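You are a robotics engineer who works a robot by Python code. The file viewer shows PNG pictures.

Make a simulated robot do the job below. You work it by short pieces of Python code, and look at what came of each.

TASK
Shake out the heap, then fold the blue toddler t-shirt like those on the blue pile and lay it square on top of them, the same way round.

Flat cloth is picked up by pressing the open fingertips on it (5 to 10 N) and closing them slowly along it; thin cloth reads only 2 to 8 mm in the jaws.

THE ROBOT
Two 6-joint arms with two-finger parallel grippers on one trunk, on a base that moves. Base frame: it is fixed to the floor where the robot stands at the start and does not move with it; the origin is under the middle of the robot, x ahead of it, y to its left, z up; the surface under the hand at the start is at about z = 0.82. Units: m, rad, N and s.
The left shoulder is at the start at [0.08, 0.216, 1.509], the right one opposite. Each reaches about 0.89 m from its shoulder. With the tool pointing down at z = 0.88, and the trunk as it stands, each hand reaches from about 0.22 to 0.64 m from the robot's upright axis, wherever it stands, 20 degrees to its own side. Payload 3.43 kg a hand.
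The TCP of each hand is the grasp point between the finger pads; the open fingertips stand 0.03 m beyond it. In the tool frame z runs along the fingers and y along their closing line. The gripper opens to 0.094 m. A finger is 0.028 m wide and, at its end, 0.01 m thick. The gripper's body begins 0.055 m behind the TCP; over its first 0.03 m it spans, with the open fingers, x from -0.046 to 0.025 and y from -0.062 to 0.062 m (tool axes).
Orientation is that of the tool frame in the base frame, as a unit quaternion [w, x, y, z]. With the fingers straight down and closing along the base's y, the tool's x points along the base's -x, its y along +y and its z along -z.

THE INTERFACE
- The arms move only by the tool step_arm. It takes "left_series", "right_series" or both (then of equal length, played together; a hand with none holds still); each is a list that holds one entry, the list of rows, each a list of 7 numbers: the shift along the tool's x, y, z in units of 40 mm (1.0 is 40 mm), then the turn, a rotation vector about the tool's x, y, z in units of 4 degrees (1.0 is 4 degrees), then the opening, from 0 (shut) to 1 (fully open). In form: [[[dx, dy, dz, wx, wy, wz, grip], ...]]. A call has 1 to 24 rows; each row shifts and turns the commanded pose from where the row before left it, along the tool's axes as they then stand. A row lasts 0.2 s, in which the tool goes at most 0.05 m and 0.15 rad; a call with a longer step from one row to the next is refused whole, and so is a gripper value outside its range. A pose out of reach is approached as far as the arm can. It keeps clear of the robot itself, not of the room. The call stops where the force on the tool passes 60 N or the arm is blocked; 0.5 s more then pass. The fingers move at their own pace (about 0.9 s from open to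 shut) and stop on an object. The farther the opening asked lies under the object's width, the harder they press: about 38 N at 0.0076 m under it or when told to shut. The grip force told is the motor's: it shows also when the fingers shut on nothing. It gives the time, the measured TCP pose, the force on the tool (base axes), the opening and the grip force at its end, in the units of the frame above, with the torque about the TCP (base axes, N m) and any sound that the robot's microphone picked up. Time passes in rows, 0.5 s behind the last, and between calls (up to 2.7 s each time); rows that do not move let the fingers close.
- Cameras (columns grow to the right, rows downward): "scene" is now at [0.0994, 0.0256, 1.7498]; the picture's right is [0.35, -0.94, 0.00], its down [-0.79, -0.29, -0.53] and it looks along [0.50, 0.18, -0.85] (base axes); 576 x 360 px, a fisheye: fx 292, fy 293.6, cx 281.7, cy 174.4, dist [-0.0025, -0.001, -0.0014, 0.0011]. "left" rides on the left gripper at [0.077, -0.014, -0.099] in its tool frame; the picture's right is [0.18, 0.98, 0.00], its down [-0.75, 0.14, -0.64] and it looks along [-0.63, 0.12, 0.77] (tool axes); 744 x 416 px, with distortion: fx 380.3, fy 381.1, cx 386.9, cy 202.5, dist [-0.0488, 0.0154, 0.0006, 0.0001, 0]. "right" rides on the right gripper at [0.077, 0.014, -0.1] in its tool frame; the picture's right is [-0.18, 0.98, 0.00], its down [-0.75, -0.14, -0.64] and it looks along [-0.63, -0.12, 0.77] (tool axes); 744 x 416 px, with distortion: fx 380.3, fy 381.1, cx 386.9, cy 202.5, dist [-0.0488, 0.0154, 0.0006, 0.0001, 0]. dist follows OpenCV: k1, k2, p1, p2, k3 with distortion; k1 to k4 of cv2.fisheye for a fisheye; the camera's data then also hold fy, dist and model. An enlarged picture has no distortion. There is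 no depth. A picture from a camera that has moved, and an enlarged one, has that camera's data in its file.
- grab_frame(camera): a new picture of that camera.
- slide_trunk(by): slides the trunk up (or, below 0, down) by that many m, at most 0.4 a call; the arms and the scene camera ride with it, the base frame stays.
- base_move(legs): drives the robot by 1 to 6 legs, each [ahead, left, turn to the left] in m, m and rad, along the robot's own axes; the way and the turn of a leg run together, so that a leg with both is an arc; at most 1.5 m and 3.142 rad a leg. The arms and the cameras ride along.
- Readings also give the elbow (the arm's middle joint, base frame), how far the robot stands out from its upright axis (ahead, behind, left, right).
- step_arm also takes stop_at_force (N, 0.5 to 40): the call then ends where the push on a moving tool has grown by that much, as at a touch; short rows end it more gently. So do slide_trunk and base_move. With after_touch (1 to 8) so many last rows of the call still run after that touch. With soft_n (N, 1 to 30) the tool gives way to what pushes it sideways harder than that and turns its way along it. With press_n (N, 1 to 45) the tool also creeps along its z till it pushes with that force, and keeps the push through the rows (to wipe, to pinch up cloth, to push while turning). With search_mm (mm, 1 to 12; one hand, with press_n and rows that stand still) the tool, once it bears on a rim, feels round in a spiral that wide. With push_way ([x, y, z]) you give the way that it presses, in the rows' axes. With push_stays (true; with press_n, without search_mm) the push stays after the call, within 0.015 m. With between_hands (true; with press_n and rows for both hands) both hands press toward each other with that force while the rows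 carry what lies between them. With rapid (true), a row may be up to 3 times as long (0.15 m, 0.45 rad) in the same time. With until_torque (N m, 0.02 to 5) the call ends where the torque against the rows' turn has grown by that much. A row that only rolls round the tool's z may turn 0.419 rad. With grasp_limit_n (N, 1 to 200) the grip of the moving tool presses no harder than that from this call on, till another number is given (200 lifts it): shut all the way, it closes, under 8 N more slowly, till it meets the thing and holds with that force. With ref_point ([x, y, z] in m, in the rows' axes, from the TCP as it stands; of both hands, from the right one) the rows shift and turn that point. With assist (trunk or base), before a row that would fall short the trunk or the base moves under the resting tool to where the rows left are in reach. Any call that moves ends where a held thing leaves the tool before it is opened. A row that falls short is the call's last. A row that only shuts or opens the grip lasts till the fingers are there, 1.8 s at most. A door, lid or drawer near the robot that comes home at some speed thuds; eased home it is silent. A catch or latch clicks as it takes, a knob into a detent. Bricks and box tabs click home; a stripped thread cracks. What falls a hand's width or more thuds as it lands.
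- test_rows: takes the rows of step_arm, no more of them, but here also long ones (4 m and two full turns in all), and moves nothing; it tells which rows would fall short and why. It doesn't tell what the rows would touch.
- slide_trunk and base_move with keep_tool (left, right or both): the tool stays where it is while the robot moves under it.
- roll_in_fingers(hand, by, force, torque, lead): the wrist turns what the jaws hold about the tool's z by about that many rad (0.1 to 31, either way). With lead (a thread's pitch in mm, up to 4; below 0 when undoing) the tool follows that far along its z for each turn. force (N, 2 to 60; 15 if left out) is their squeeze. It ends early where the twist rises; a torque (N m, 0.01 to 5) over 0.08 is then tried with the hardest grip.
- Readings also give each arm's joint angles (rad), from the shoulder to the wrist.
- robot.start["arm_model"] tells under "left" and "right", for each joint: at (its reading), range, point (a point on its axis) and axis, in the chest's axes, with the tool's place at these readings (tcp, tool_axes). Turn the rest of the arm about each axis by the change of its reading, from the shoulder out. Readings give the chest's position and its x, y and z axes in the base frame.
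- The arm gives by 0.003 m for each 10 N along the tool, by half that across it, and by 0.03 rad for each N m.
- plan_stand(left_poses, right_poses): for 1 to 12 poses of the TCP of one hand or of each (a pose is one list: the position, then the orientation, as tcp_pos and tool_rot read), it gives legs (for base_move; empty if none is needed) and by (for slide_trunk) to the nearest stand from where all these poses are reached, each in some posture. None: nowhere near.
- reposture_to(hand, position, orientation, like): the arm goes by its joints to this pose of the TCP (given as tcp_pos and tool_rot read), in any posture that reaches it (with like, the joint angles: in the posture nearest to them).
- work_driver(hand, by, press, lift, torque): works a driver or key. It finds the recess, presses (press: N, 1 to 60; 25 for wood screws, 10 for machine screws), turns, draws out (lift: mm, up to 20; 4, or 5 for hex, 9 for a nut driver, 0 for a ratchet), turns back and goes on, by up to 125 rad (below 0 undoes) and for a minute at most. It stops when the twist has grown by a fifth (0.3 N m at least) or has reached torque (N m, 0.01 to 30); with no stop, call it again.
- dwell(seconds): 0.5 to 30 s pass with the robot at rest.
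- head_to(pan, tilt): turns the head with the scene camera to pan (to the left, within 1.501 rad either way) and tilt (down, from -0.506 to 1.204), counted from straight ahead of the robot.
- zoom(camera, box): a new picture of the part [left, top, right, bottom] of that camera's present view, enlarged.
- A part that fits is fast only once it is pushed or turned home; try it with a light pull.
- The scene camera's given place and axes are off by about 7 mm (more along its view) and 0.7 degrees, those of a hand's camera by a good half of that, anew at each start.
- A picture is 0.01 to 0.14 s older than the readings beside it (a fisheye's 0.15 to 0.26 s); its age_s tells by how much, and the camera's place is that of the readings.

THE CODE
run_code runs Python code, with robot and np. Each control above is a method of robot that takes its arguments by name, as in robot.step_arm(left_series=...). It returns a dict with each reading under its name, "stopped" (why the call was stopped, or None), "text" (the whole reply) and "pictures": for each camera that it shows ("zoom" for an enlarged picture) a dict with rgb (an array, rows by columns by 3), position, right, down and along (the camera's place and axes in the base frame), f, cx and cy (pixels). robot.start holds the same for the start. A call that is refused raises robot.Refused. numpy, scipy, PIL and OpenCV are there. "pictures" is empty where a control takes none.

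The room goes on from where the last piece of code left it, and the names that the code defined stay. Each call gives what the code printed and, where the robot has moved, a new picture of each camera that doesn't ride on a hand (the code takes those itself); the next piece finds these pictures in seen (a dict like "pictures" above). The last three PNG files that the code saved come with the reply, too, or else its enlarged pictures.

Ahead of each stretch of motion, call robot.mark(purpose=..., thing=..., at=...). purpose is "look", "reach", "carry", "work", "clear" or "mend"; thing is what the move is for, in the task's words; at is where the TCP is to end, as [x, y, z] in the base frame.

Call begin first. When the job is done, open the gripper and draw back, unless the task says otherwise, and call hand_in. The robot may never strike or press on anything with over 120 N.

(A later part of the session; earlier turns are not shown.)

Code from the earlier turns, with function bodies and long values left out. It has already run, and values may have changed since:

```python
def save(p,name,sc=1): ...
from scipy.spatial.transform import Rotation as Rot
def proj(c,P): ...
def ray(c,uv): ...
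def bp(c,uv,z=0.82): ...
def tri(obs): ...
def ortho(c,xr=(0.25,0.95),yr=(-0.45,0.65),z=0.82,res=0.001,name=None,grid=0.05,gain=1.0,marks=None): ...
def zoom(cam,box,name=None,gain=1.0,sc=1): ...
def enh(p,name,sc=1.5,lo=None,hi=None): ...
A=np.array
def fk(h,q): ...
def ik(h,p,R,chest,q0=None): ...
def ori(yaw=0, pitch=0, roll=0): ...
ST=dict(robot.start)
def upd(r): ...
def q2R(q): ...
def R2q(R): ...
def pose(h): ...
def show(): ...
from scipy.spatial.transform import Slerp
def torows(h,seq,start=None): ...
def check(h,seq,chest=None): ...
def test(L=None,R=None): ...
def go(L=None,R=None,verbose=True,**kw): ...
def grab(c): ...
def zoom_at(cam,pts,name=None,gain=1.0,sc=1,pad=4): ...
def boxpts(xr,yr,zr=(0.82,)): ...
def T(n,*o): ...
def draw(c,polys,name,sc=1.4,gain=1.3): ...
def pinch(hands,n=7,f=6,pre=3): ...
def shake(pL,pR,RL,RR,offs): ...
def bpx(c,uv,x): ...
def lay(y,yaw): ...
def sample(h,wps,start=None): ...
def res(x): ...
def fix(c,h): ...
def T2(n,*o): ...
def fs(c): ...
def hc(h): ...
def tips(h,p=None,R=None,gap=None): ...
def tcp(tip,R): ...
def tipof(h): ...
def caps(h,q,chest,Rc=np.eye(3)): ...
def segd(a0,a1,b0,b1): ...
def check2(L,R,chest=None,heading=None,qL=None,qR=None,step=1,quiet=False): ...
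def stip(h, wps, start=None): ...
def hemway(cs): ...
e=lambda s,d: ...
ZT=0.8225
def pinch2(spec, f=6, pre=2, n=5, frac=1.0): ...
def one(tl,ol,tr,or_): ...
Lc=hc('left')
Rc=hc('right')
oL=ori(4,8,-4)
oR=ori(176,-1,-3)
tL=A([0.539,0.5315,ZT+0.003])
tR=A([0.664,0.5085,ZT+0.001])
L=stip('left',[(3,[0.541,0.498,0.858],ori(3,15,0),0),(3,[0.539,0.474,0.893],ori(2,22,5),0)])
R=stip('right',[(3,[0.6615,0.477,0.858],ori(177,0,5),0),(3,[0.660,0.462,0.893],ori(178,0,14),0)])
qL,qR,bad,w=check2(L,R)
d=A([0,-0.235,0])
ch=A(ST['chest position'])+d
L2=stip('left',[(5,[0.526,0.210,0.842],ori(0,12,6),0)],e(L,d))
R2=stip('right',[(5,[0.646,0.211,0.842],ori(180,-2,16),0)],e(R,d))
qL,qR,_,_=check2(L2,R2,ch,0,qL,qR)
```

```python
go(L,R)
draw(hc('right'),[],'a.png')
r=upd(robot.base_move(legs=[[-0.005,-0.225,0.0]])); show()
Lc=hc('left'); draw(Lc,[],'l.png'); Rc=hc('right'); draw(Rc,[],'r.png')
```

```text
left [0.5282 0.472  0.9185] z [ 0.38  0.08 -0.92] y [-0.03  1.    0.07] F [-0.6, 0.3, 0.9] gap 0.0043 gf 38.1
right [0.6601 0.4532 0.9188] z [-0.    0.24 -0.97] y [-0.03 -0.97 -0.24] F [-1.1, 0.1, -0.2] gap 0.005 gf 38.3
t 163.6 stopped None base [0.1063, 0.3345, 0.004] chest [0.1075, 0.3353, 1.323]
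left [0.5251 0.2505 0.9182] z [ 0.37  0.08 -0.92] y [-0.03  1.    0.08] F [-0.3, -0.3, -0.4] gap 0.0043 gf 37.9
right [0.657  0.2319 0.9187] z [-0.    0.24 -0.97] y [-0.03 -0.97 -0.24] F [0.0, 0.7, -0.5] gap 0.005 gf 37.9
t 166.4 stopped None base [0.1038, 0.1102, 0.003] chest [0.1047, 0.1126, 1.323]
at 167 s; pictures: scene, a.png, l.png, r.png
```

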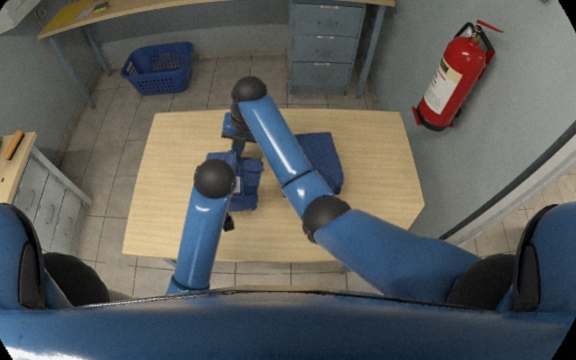

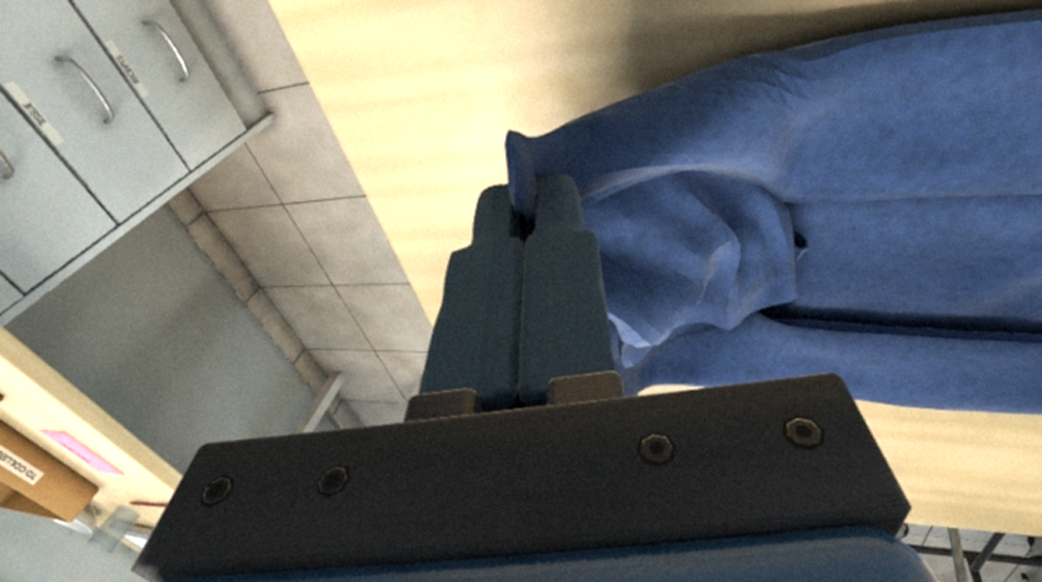

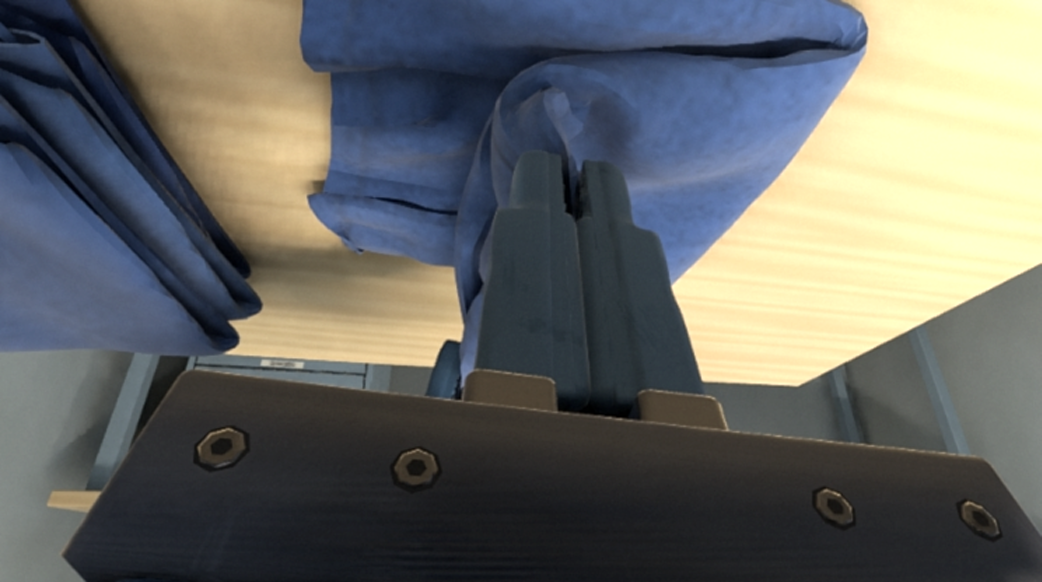

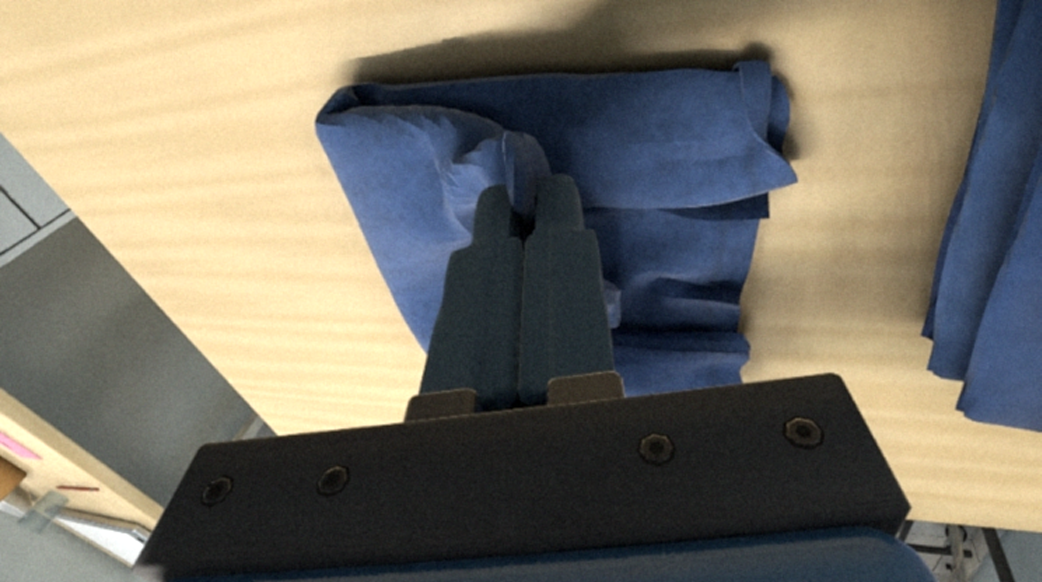

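```python
print('hem',[bp(Rc,A(u)/1.4,0.826)[:2] for u in[(788,100),(768,215),(742,300),(745,380)]],bp(Lc,A((302,40))/1.4,0.828)[:2],bp(Lc,A((332,120))/1.4,0.824)[:2])
print('fold',bp(Rc,A((317,122))/1.4,0.835)[:2],bp(Rc,A((425,345))/1.4,0.835)[:2],bp(Lc,A((866,35))/1.4,0.833)[:2],bp(Lc,A((690,270))/1.4,0.835)[:2])
print('far side',[bp(Rc,A(u)/1.4,0.826)[:2] for u in[(360,85),(550,73),(730,68)]])
r=upd(robot.base_move(legs=[[0.012,-0.085,0.0]],keep_tool='both')); show()
L=stip('left',[(3,[0.531,0.226,0.868],ori(1,17,6),0),(3,[0.526,0.209,0.843],ori(0,11,7),0)])
R=stip('right',[(3,[0.651,0.221,0.868],ori(179,-1,15),0),(3,[0.646,0.209,0.843],ori(180,-2,15),0)])
_,_,bad,w=check2(L,R); test(L,R)
if not bad and w[0]>0.01:
    go(L,R)
    Lc=hc('left'); draw(Lc,[],'l.png'); Rc=hc('right'); draw(Rc,[],'r.png')
    Z9=fs(zoom_at('scene',boxpts((0.47,0.72),(0.12,0.40))))
    ortho(Z9,xr=(0.44,0.74),yr=(0.08,0.42),z=0.832,res=0.0004,name='o.png',gain=1.5)
```

```text
hem [array([0.6552, 0.1687]), array([0.6095, 0.173 ]), array([0.5645, 0.1817]), array([0.5087, 0.179 ])] [0.551  0.1756] [0.5894 0.1789]
fold [0.6716 0.3442] [0.5386 0.3477] [0.5107 0.343 ] [0.6535 0.3532]
far side [array([0.6804, 0.324 ]), array([0.6743, 0.2471]), array([0.6681, 0.187 ])]
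left [0.5251 0.2509 0.9182] z [ 0.37  0.08 -0.92] y [-0.03  1.    0.08] F [0.2, -1.7, 0.9] gap 0.0043 gf 38.2
right [0.6569 0.2324 0.9183] z [-0.    0.23 -0.97] y [-0.03 -0.97 -0.23] F [0.1, -0.7, -0.4] gap 0.005 gf 38.4
t 169.1 stopped None base [0.1181, 0.0311, 0.008] chest [0.117, 0.0284, 1.323]
n 6 step 0.014 turn 0.036 dq 0.04 bad [] clear (0.022, 5, 'box', 'box') qL [-0.23 -0.12  0.    2.17 -0.17 -1.88  0.14] qR [-0.63  0.64  0.    1.09  0.23 -1.6  -2.49]
every row is in reach
left [0.5205 0.2037 0.8723] z [ 0.19  0.12 -0.97] y [-0.    0.99  0.12] F [-0.4, 0.4, 2.5] gap 0.0043 gf 38.4
right [0.6467 0.2006 0.8722] z [-0.04  0.26 -0.97] y [-0.01 -0.97 -0.26] F [1.8, 1.2, 0.1] gap 0.005 gf 37.5
t 171.3 stopped None base [0.118, 0.0309, 0.008] chest [0.1169, 0.0275, 1.323]
at 172 s; pictures: scene, l.png, r.png, o.png
```

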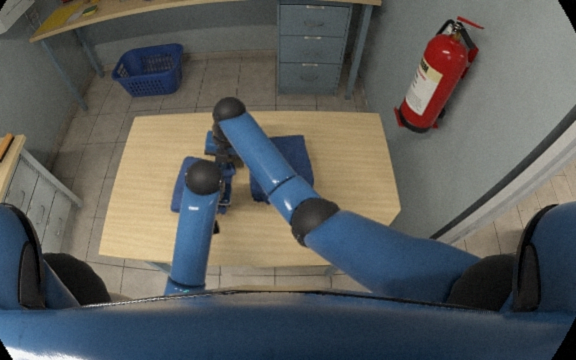

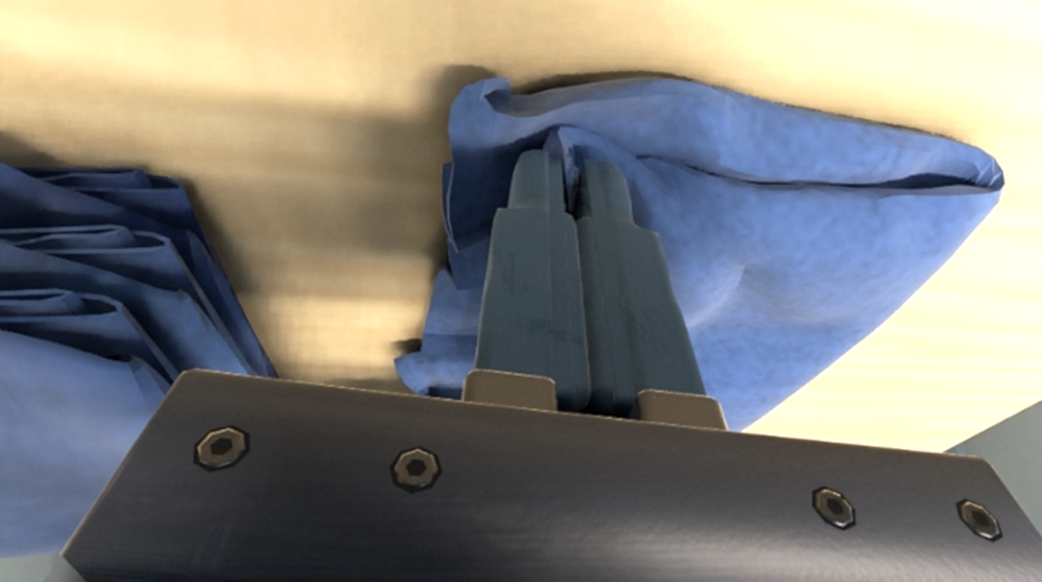

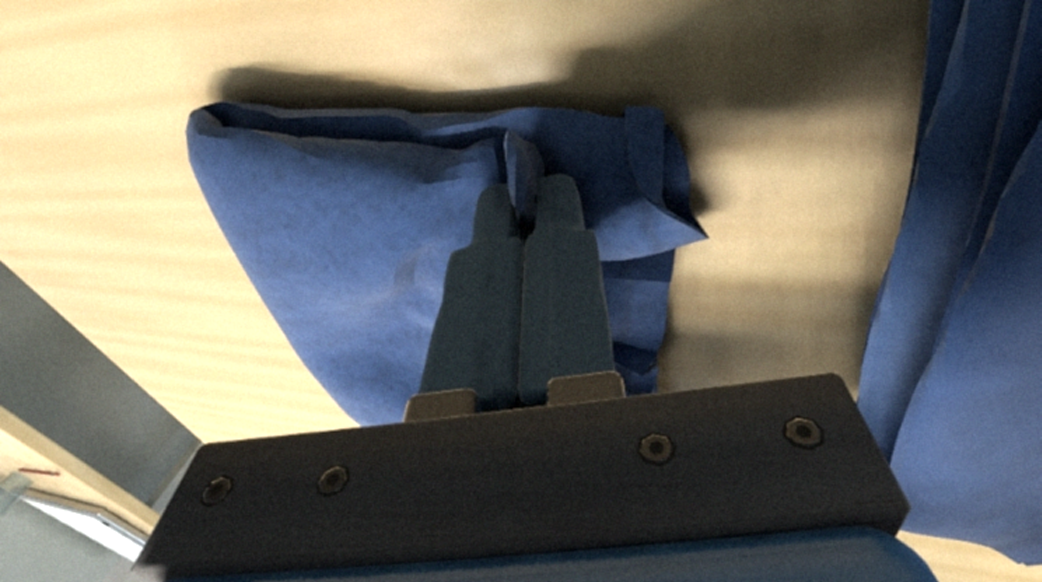

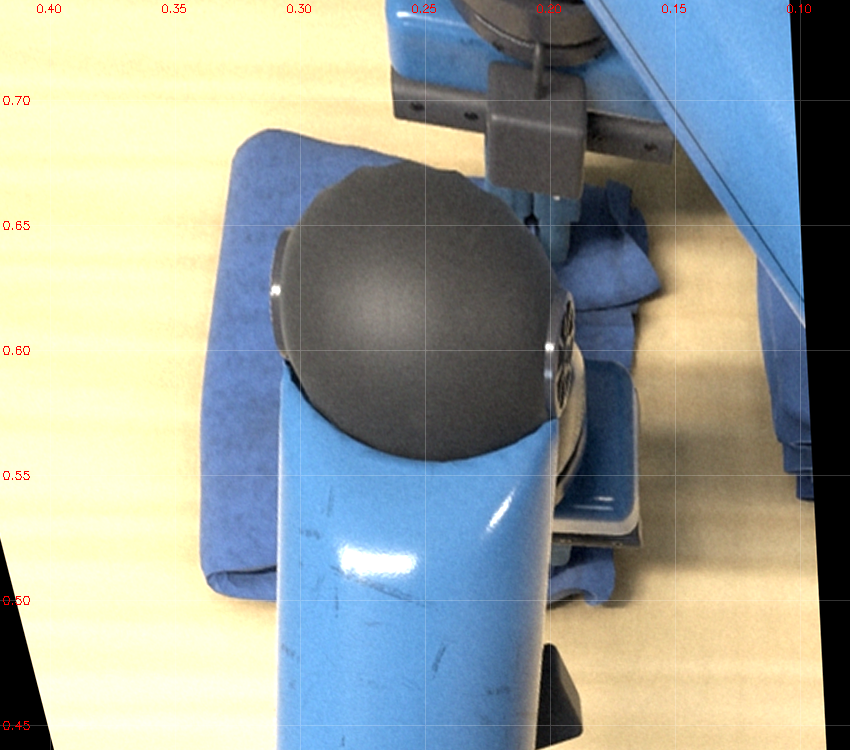

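```python
robot.mark(purpose='clear',thing='shoulders of the t-shirt',at=[0.52,0.175,0.873])
L=stip('left',[(4,[0.525,0.178,0.843],ori(0,10,4),0.56)])
R=stip('right',[(4,[0.645,0.178,0.843],ori(180,-4,8),0.56)])
_,_,bad,w=check2(L,R); test(L,R)
if not bad and w[0]>0.004:
    go(L,R)
    Lc=hc('left'); draw(Lc,[],'l.png'); Rc=hc('right'); draw(Rc,[],'r.png')
    Z9=fs(zoom_at('scene',boxpts((0.47,0.72),(0.10,0.38))))
    ortho(Z9,xr=(0.44,0.74),yr=(0.08,0.42),z=0.832,res=0.0004,name='o.png',gain=1.5)
```

```text
n 4 step 0.009 turn 0.031 dq 0.03 bad [] clear (0.017, 3, 'fore', 'fore') qL [-0.28 -0.1   0.    2.15 -0.12 -1.9   0.22] qR [-0.62  0.66  0.    1.08  0.16 -1.71 -2.5 ]
every row is in reach
left [0.5196 0.1758 0.8728] z [ 0.17  0.08 -0.98] y [-0.    1.    0.08] F [-1.2, 0.3, 0.8] gap 0.053 gf 0.0
right [0.6476 0.174  0.873 ] z [-0.07  0.14 -0.99] y [ 0.   -0.99 -0.14] F [0.3, -0.1, 0.5] gap 0.0526 gf 0.1
t 173.4 stopped None base [0.118, 0.0309, 0.008] chest [0.1171, 0.0275, 1.323]
at 174 s; pictures: scene, l.png, r.png, o.png
```

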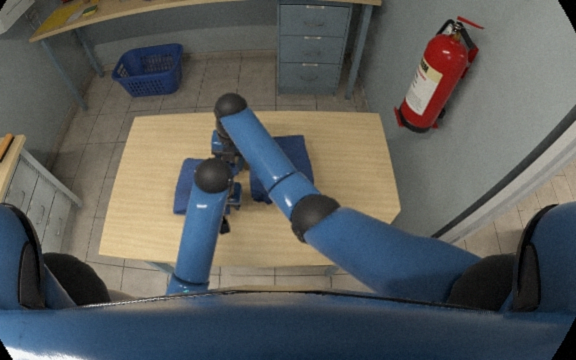

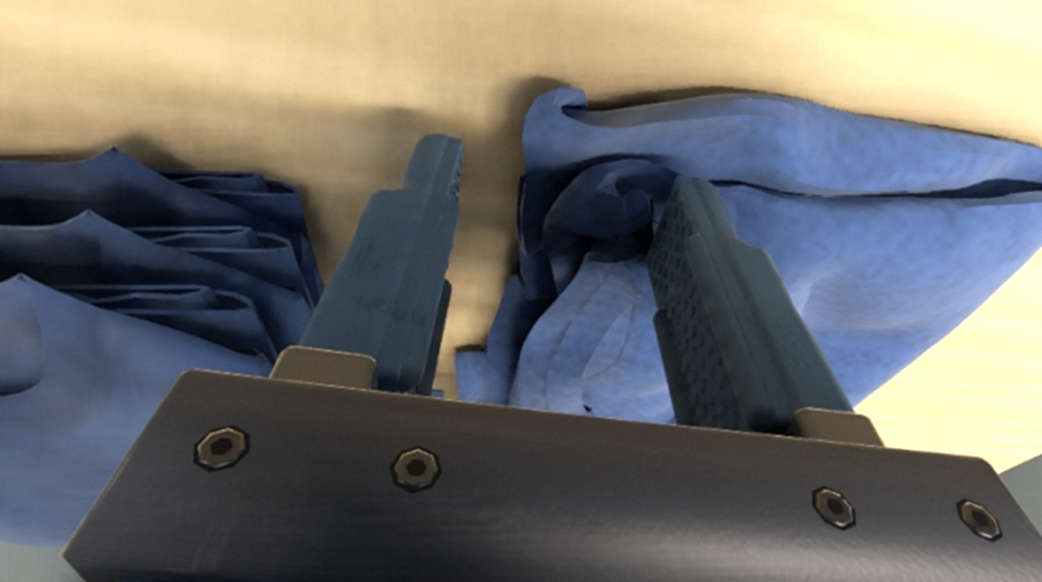

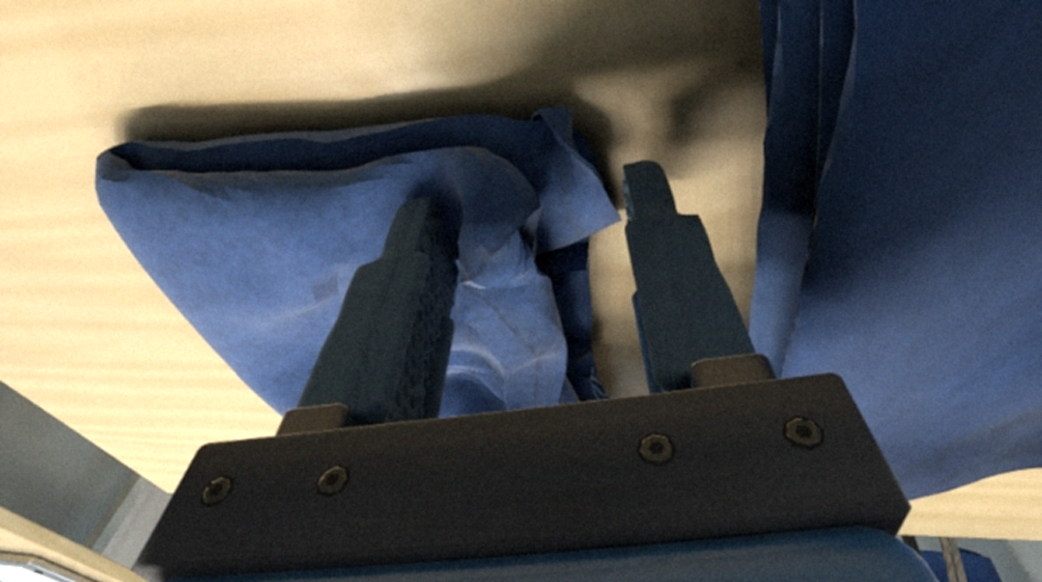

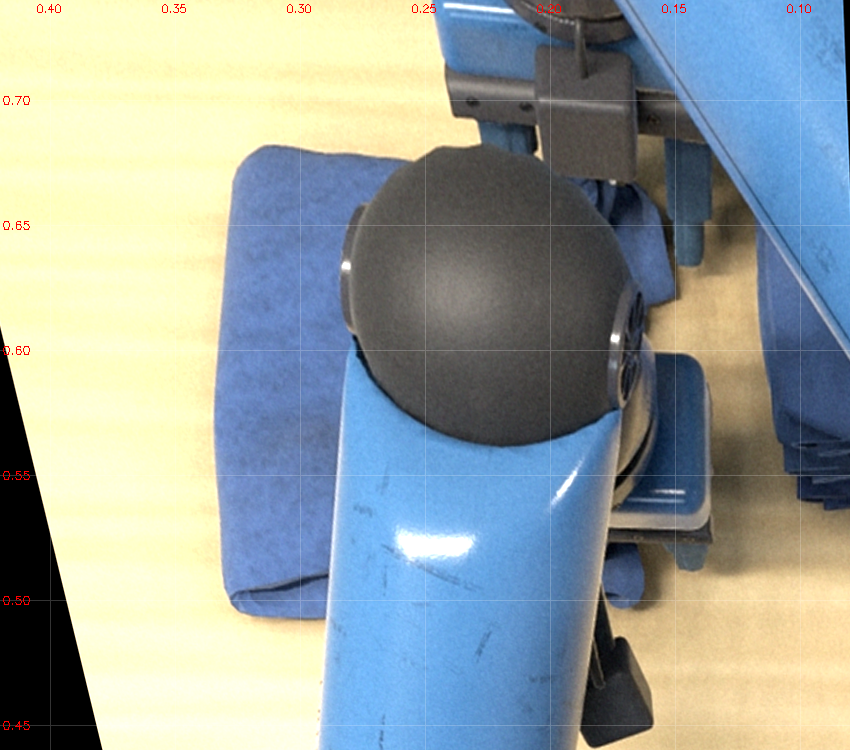

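```python
a=fix(zoom('left',[300,40,580,320],'a.png',1.5,1.8),'left')
b=fix(zoom('right',[250,60,490,310],'b.png',1.7,1.8),'right')
```

```text
at 176 s; pictures: a.png, b.png
```

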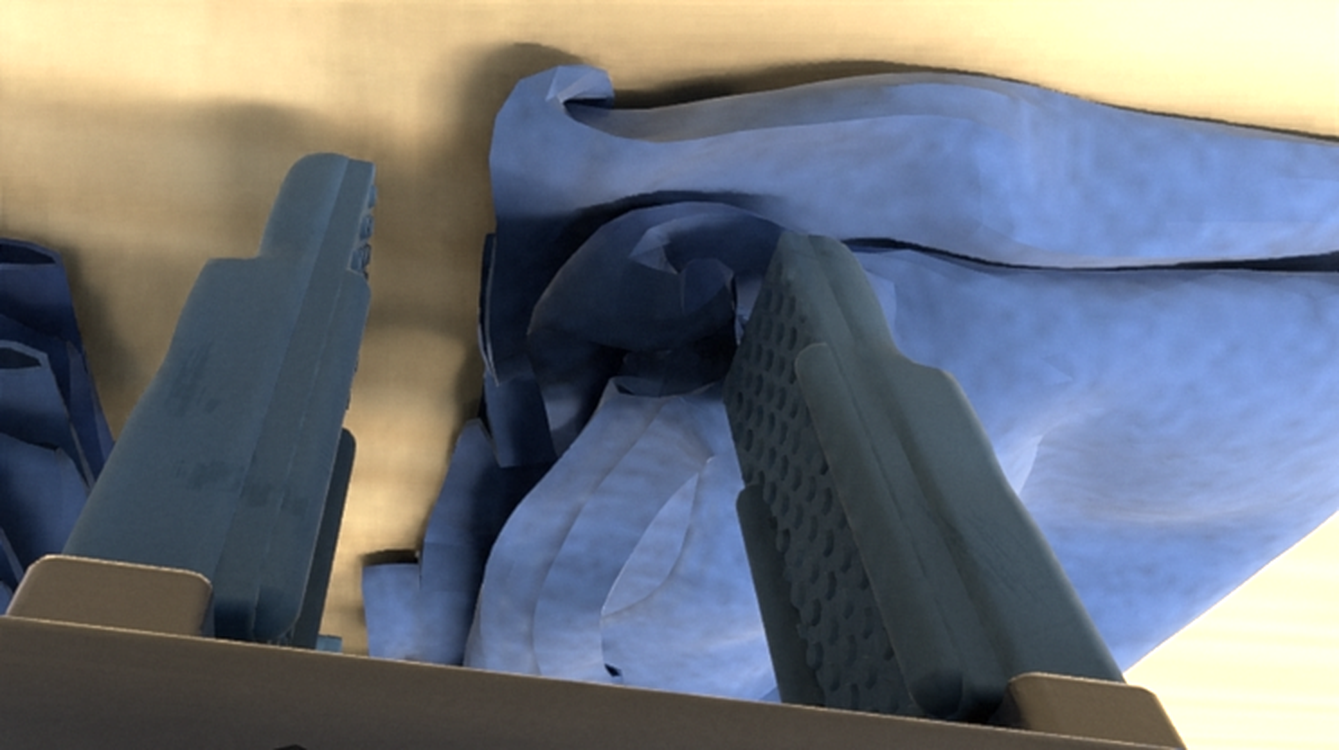

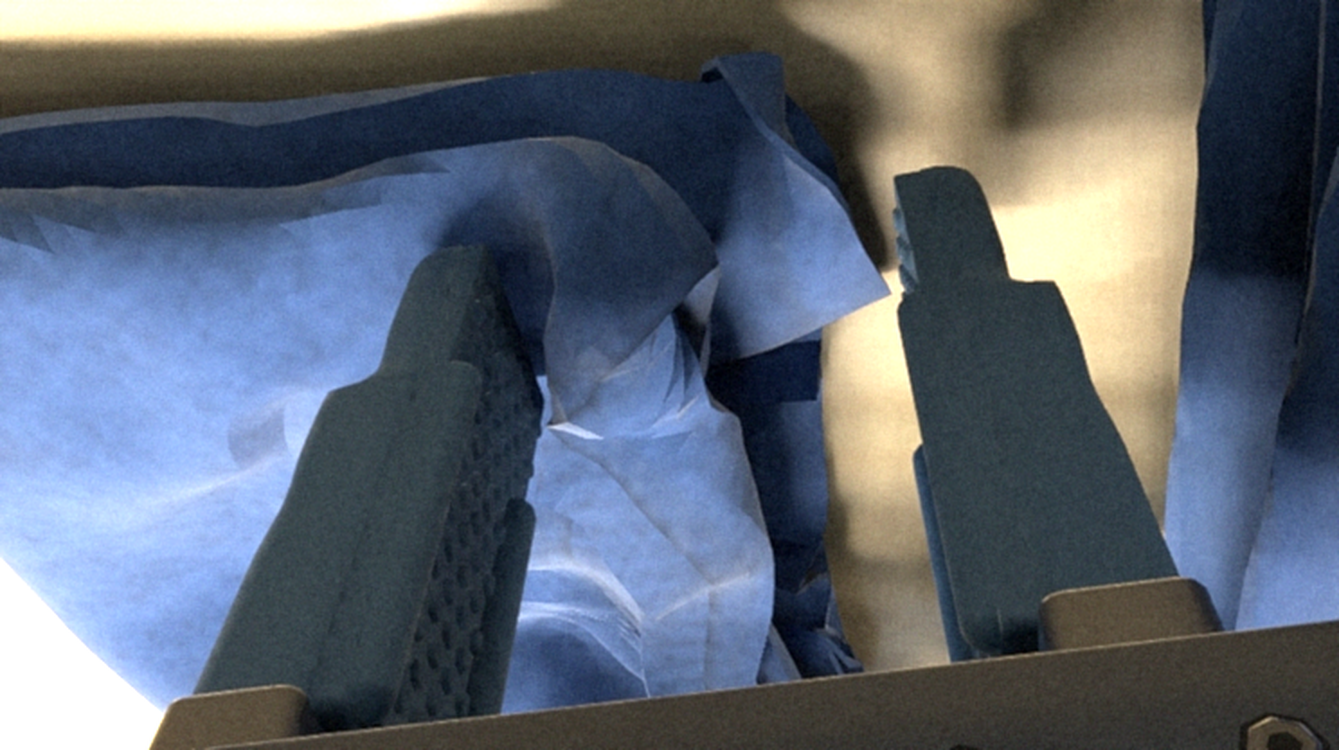

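```python
print('hem R',[bp(b,A(u)/1.8,z)[:2] for u,z in[((888,292),0.832),((822,400),0.824),((835,170),0.826)]],'hem L',[bp(a,A(u)/1.8,z)[:2] for u,z in[((492,150),0.83),((480,300),0.826)]])
robot.mark(purpose='reach',thing='open end of the folded t-shirt',at=[0.518,0.172,0.856])
oL=ori(0,12,9); oR=ori(180,-5,11)
L=stip('left',[(2,[0.523,0.1765,0.839],ori(0,11,7),0.57),(2,[0.523,0.1765,0.832],oL,0.57)])
R=stip('right',[(2,[0.646,0.1735,0.839],ori(180,-5,10),0.6),(2,[0.646,0.1735,0.831],oR,0.6)])
qL,qR,bad,w=check2(L,R); test(L,R)
check2(*one([0.523,0.195,0.829],oL,[0.646,0.195,0.829],oR),None,None,qL,qR)
```

```text
hem R [array([0.6336, 0.1564]), array([0.6056, 0.1697]), array([0.6505, 0.1624])] hem L [array([0.5138, 0.1676]), array([0.5444, 0.1706])]
n 4 step 0.004 turn 0.025 dq 0.03 bad [] clear (0.018, 3, 'fore', 'fore') qL [-0.36 -0.12  0.    2.12 -0.23 -1.85  0.26] qR [-0.59  0.64  0.    1.07  0.21 -1.67 -2.53]
every row is in reach
n 2 step 0.000 turn 0.000 dq 0.00 bad [] clear (0.02, 0, 'fore', 'fore') qL [-0.3  -0.14  0.    2.13 -0.22 -1.83  0.21] qR [-0.62  0.68  0.    0.98  0.21 -1.62 -2.51]
at 176 s; pictures: scene
```

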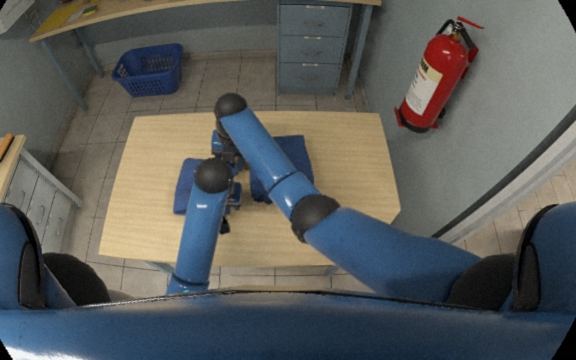

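```python
oL=ori(0,9,9); oR=ori(180,-5,11)
L=stip('left',[(2,[0.524,0.178,0.839],ori(0,9,7),0.56),(2,[0.524,0.178,0.832],oL,0.56)])
R=stip('right',[(2,[0.646,0.176,0.839],ori(180,-5,10),0.57),(2,[0.646,0.176,0.831],oR,0.57)])
qL,qR,bad,w=check2(L,R)
if not bad and w[0]>0.005:
    go(L,R)
    draw(hc('right'),[],'a.png')
    r=pinch2({'left':[0,1,0],'right':[0,1,0]},n=7,f=7,pre=3,frac=0.8)
    draw(hc('left'),[],'l.png'); draw(hc('right'),[],'r.png')
```

```text
n 4 step 0.004 turn 0.024 dq 0.02 bad [] clear (0.01, 3, 'fore', 'fore') qL [-0.34 -0.08  0.    2.1  -0.21 -1.91  0.24] qR [-0.59  0.64  0.    1.06  0.21 -1.67 -2.53]
left [0.5189 0.1737 0.8614] z [ 0.16  0.15 -0.98] y [-0.    0.99  0.16] F [0.0, -0.3, 1.7] gap 0.0531 gf 0.3
right [0.6486 0.1699 0.8599] z [-0.09  0.19 -0.98] y [ 0.   -0.98 -0.19] F [-0.2, 0.4, 1.3] gap 0.0526 gf 0.1
t 177.1 stopped None base [0.118, 0.0309, 0.008] chest [0.117, 0.0274, 1.323]
left [0.5194 0.1928 0.8593] z [ 0.16  0.15 -0.97] y [-0.    0.99  0.15] F [1.3, -1.8, 6.1] gap 0.008 gf 20.5
right [0.648  0.1906 0.8584] z [-0.09  0.19 -0.98] y [ 0.   -0.98 -0.19] F [0.7, -2.0, 6.8] gap 0.0077 gf 37.0
t 180.0 stopped None base [0.118, 0.0308, 0.008] chest [0.1159, 0.0263, 1.323]
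at 180 s; pictures: scene, a.png, l.png, r.png
```

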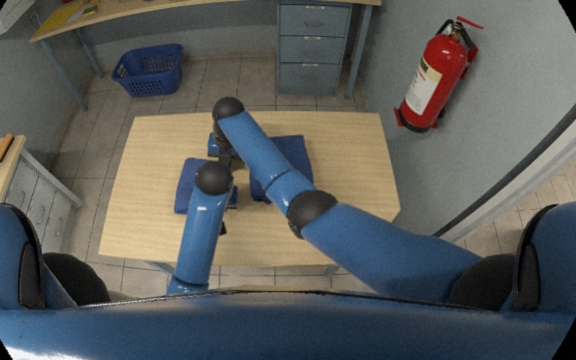

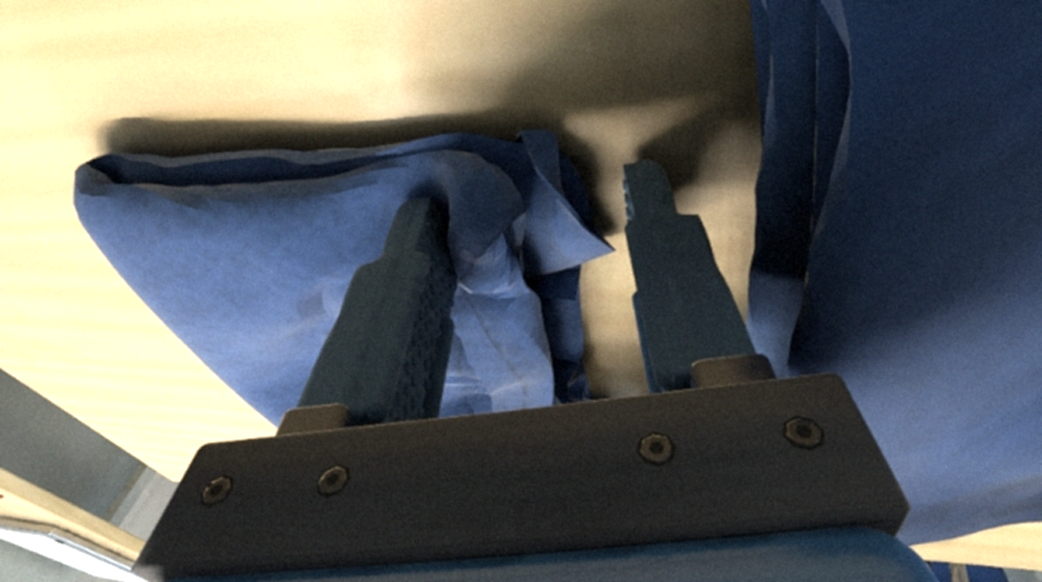

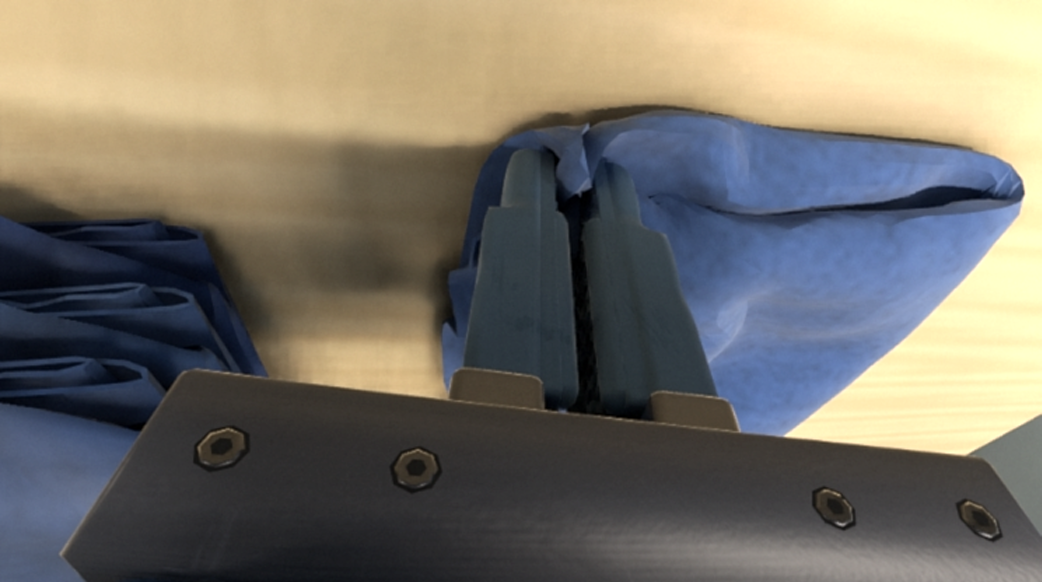

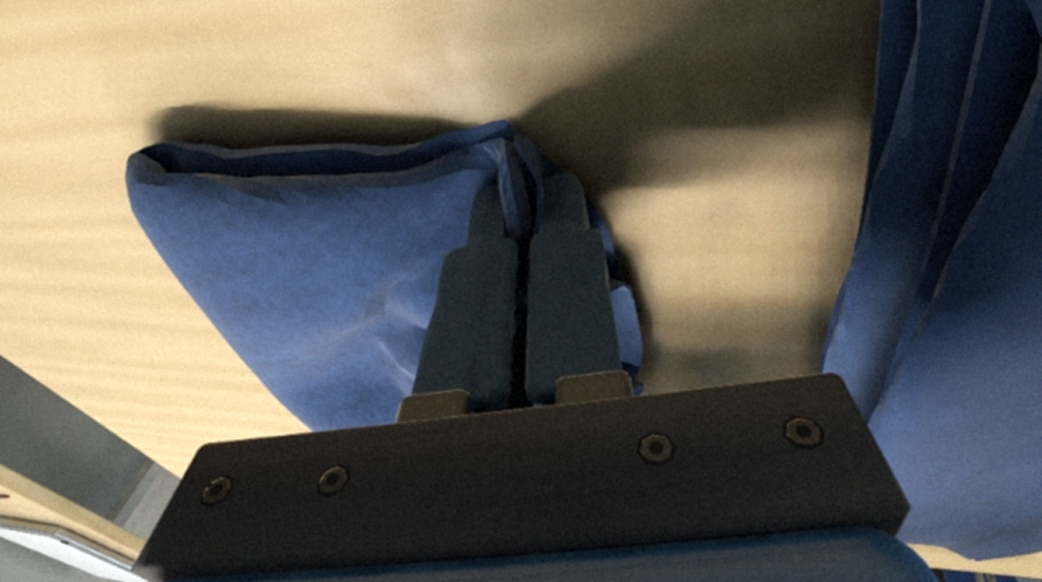

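```python
a=fix(zoom('left',[290,40,530,300],'a.png',1.5,1.6),'left')
robot.mark(purpose='carry',thing='folded t-shirt to the blue pile',at=[0.575,0.085,0.92])
L=stip('left',[(4,[0.524,0.208,0.868],ori(0,16,12),0)])
R=stip('right',[(4,[0.645,0.207,0.868],ori(180,-3,15),0)])
qL,qR,bad,w=check2(L,R)
if not bad and w[0]>0.005:
    go(L,R)
    draw(hc('left'),[],'l.png'); draw(hc('right'),[],'r.png',gain=1.6)
```

```text
n 4 step 0.012 turn 0.032 dq 0.05 bad [] clear (0.018, 0, 'fore', 'fore') qL [-0.31 -0.14  0.    2.25 -0.29 -1.88  0.15] qR [-0.62  0.66  0.    1.14  0.24 -1.68 -2.48]
left [0.5165 0.2038 0.8938] z [ 0.27  0.2  -0.94] y [0.   0.98 0.21] F [-0.3, -0.4, -0.9] gap 0.0078 gf 19.7
right [0.6462 0.1996 0.8933] z [-0.05  0.25 -0.97] y [ 0.   -0.97 -0.25] F [-0.1, 0.3, -1.4] gap 0.0074 gf 35.7
t 181.2 stopped None base [0.118, 0.0309, 0.008] chest [0.1171, 0.0274, 1.3229]
at 182 s; pictures: scene, a.png, l.png, r.png
```

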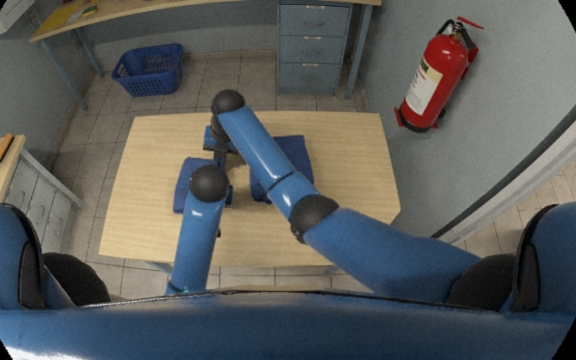

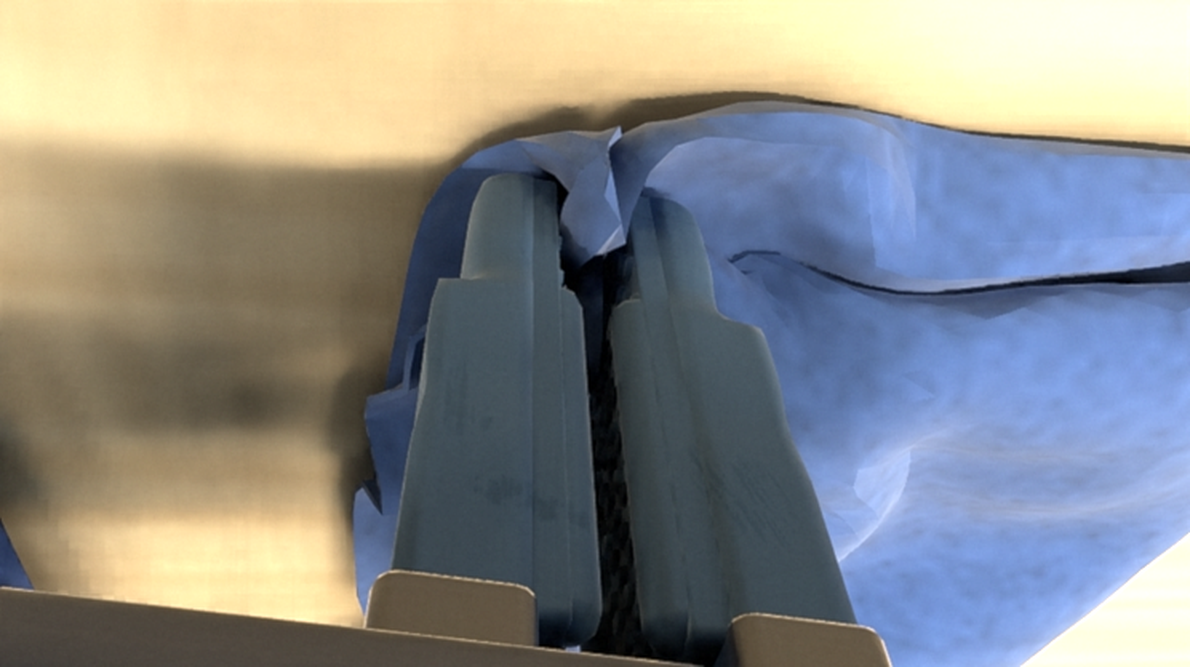

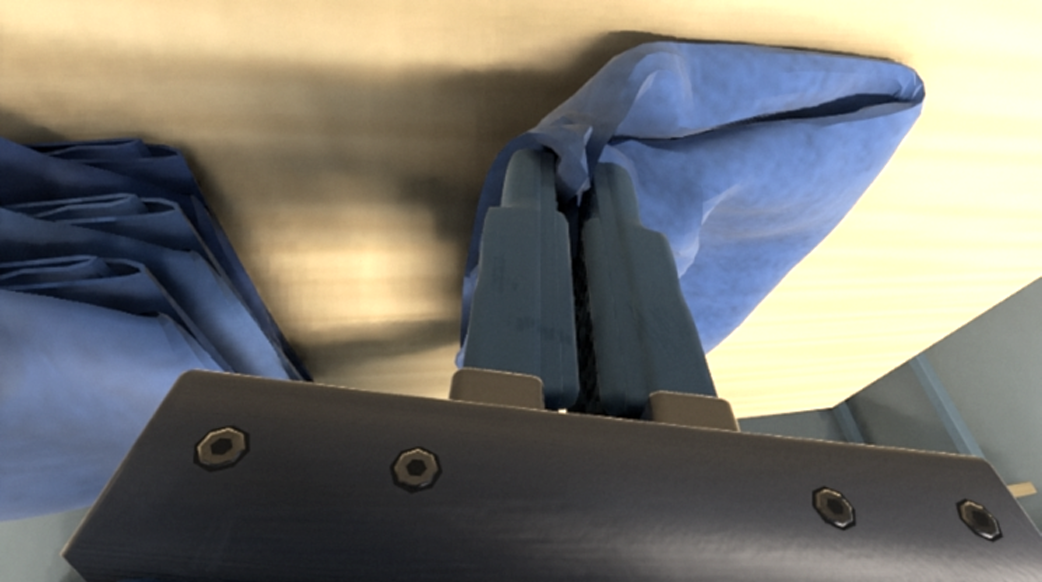

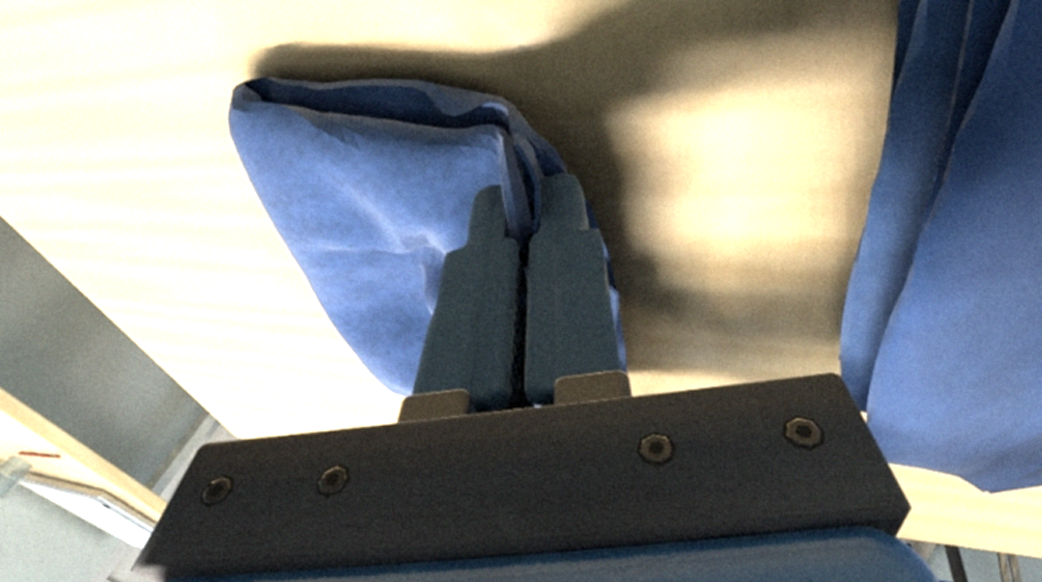

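```python
r=upd(robot.slide_trunk(by=0.185)); show()
Rz=lambda a: Rot.from_euler('z',a,degrees=True).as_matrix()
U=Rz(7.3)@A([1.,0,0]); V=Rz(7.3)@A([0,1.,0])
FAR=A([0.732,0.038,0]); HW=0.0612
def onpile(s,z,side,pitch,vt=7):
    # s: how far the fingertips stand inside the pile's far edge
    p=FAR-U*s+V*HW*side; p=A([p[0],p[1],z]); return p,Rz(7.3)@ori(-90*side,pitch,-vt*side)
pl,ol=onpile(-0.005,1.045,1,28); pr,or_=onpile(-0.005,1.045,-1,28)
mid=lambda Ra,Rb,t: Slerp([0,1],Rot.from_matrix([Ra,Rb]))(t).as_matrix()
WL=[];WR=[]
c0=(tipof('left')+tipof('right'))/2; c1=(pl+pr)/2
for t,n in((0.3,5),(0.7,5),(1.0,5)):
    c=c0+(c1-c0)*t+A([0,0,0.008*np.sin(np.pi*t)]); d=Rz(-82.7*t)@A([-1.,0,0])
    WL.append((n,c+d*HW,mid(pose('left')[1],ol,t),0)); WR.append((n,c-d*HW,mid(pose('right')[1],or_,t),0))
L=stip('left',WL); R=stip('right',WR)
qL,qR,bad,w=check2(L,R); test(L,R)
draw(hc('left'),[],'l.png'); draw(hc('right'),[],'r.png',gain=1.6)
```

```text
left [0.5165 0.2035 1.0777] z [ 0.27  0.2  -0.94] y [-0.    0.98  0.2 ] F [-1.3, -1.4, -0.2] gap 0.0078 gf 20.5
right [0.646  0.1998 1.077 ] z [-0.05  0.25 -0.97] y [ 0.   -0.97 -0.25] F [-0.6, 0.3, 0.0] gap 0.0074 gf 35.8
t 187.2 stopped None base [0.118, 0.0309, 0.008] chest [0.1173, 0.0275, 1.5079]
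n 15 step 0.021 turn 0.120 dq 0.11 bad [] clear (0.019, 14, 'box', 'box') qL [-0.31  0.27  0.    1.68 -0.1  -1.45 -1.12] qR [-0.27  0.31  0.    1.61  0.04 -1.43 -1.38]
every row is in reach
at 188 s; pictures: scene, l.png, r.png
```

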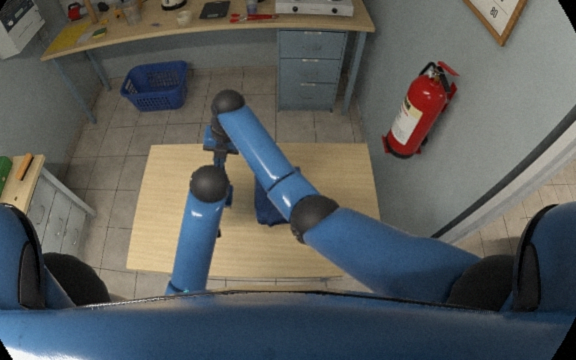

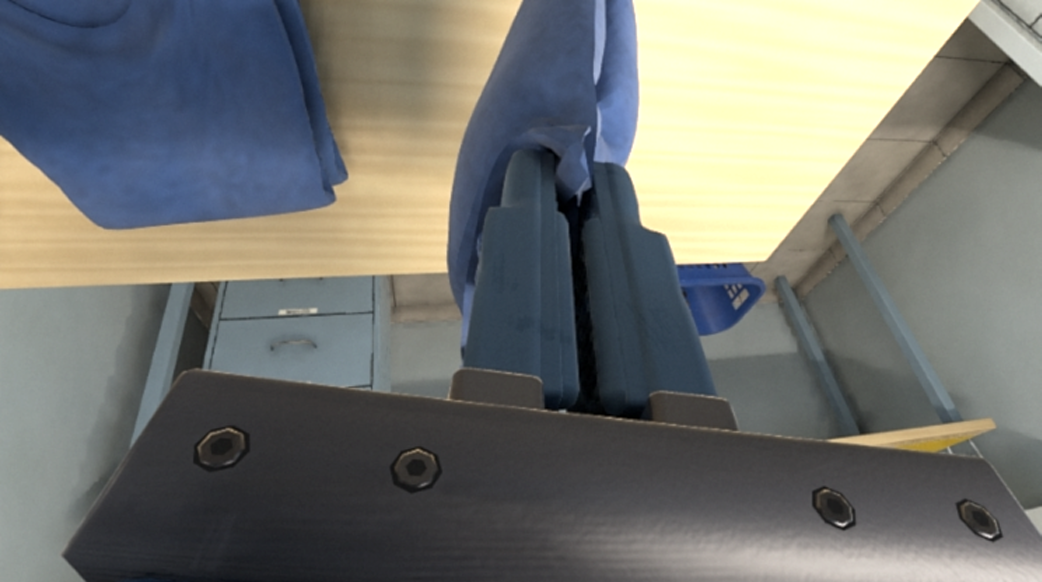

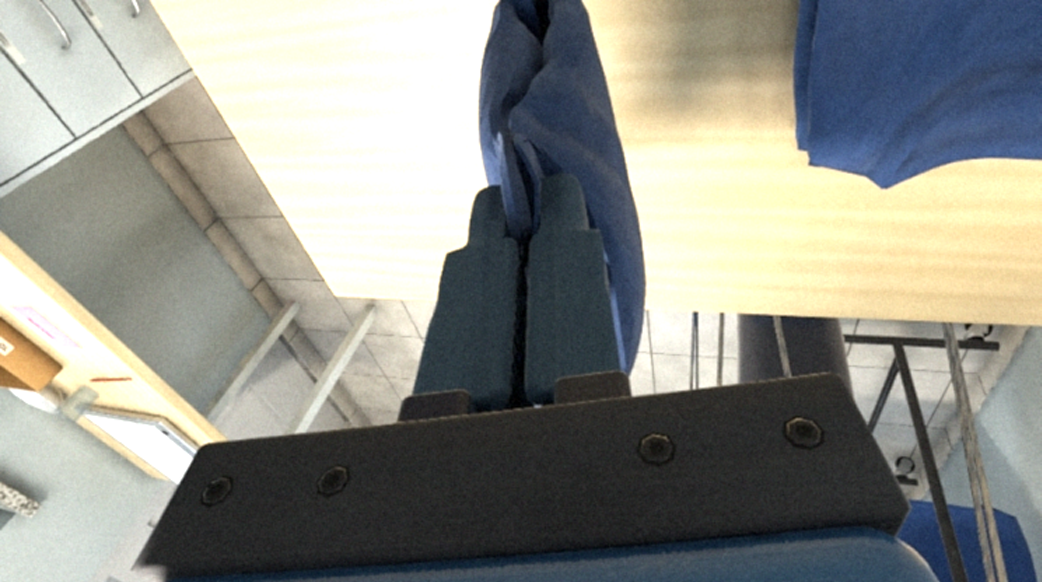

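```python
Lc=hc('left'); Rc=hc('right')
print('pile far corners',bp(Lc,A((334,200))/1.4,0.87),bp(Lc,A((103,227))/1.4,0.87),'collar tip',bp(Rc,A((885,188))/1.4,0.868))
go(L,R)
draw(hc('left'),[],'l.png'); draw(hc('right'),[],'r.png',gain=1.6)
a=fs(zoom_at('scene',boxpts((0.5,0.8),(-0.14,0.2),(0.85,1.05)),'a.png',1.5,1.6))
```

```text
pile far corners [0.7219 0.1187 0.87  ] [ 0.7487 -0.0373  0.87  ] collar tip [0.5288 0.0615 0.868 ]
left [0.7144 0.1002 1.0719] z [ 0.48 -0.05 -0.88] y [0.87 0.17 0.46] F [0.7, -1.0, 2.0] gap 0.0077 gf 18.9
right [ 0.7303 -0.0284  1.0714] z [ 0.45  0.17 -0.88] y [-0.88 -0.05 -0.46] F [1.1, 1.8, -1.2] gap 0.0072 gf 34.9
t 191.7 stopped None base [0.118, 0.0309, 0.008] chest [0.1173, 0.0274, 1.5079]
at 193 s; pictures: scene, l.png, r.png, a.png
```

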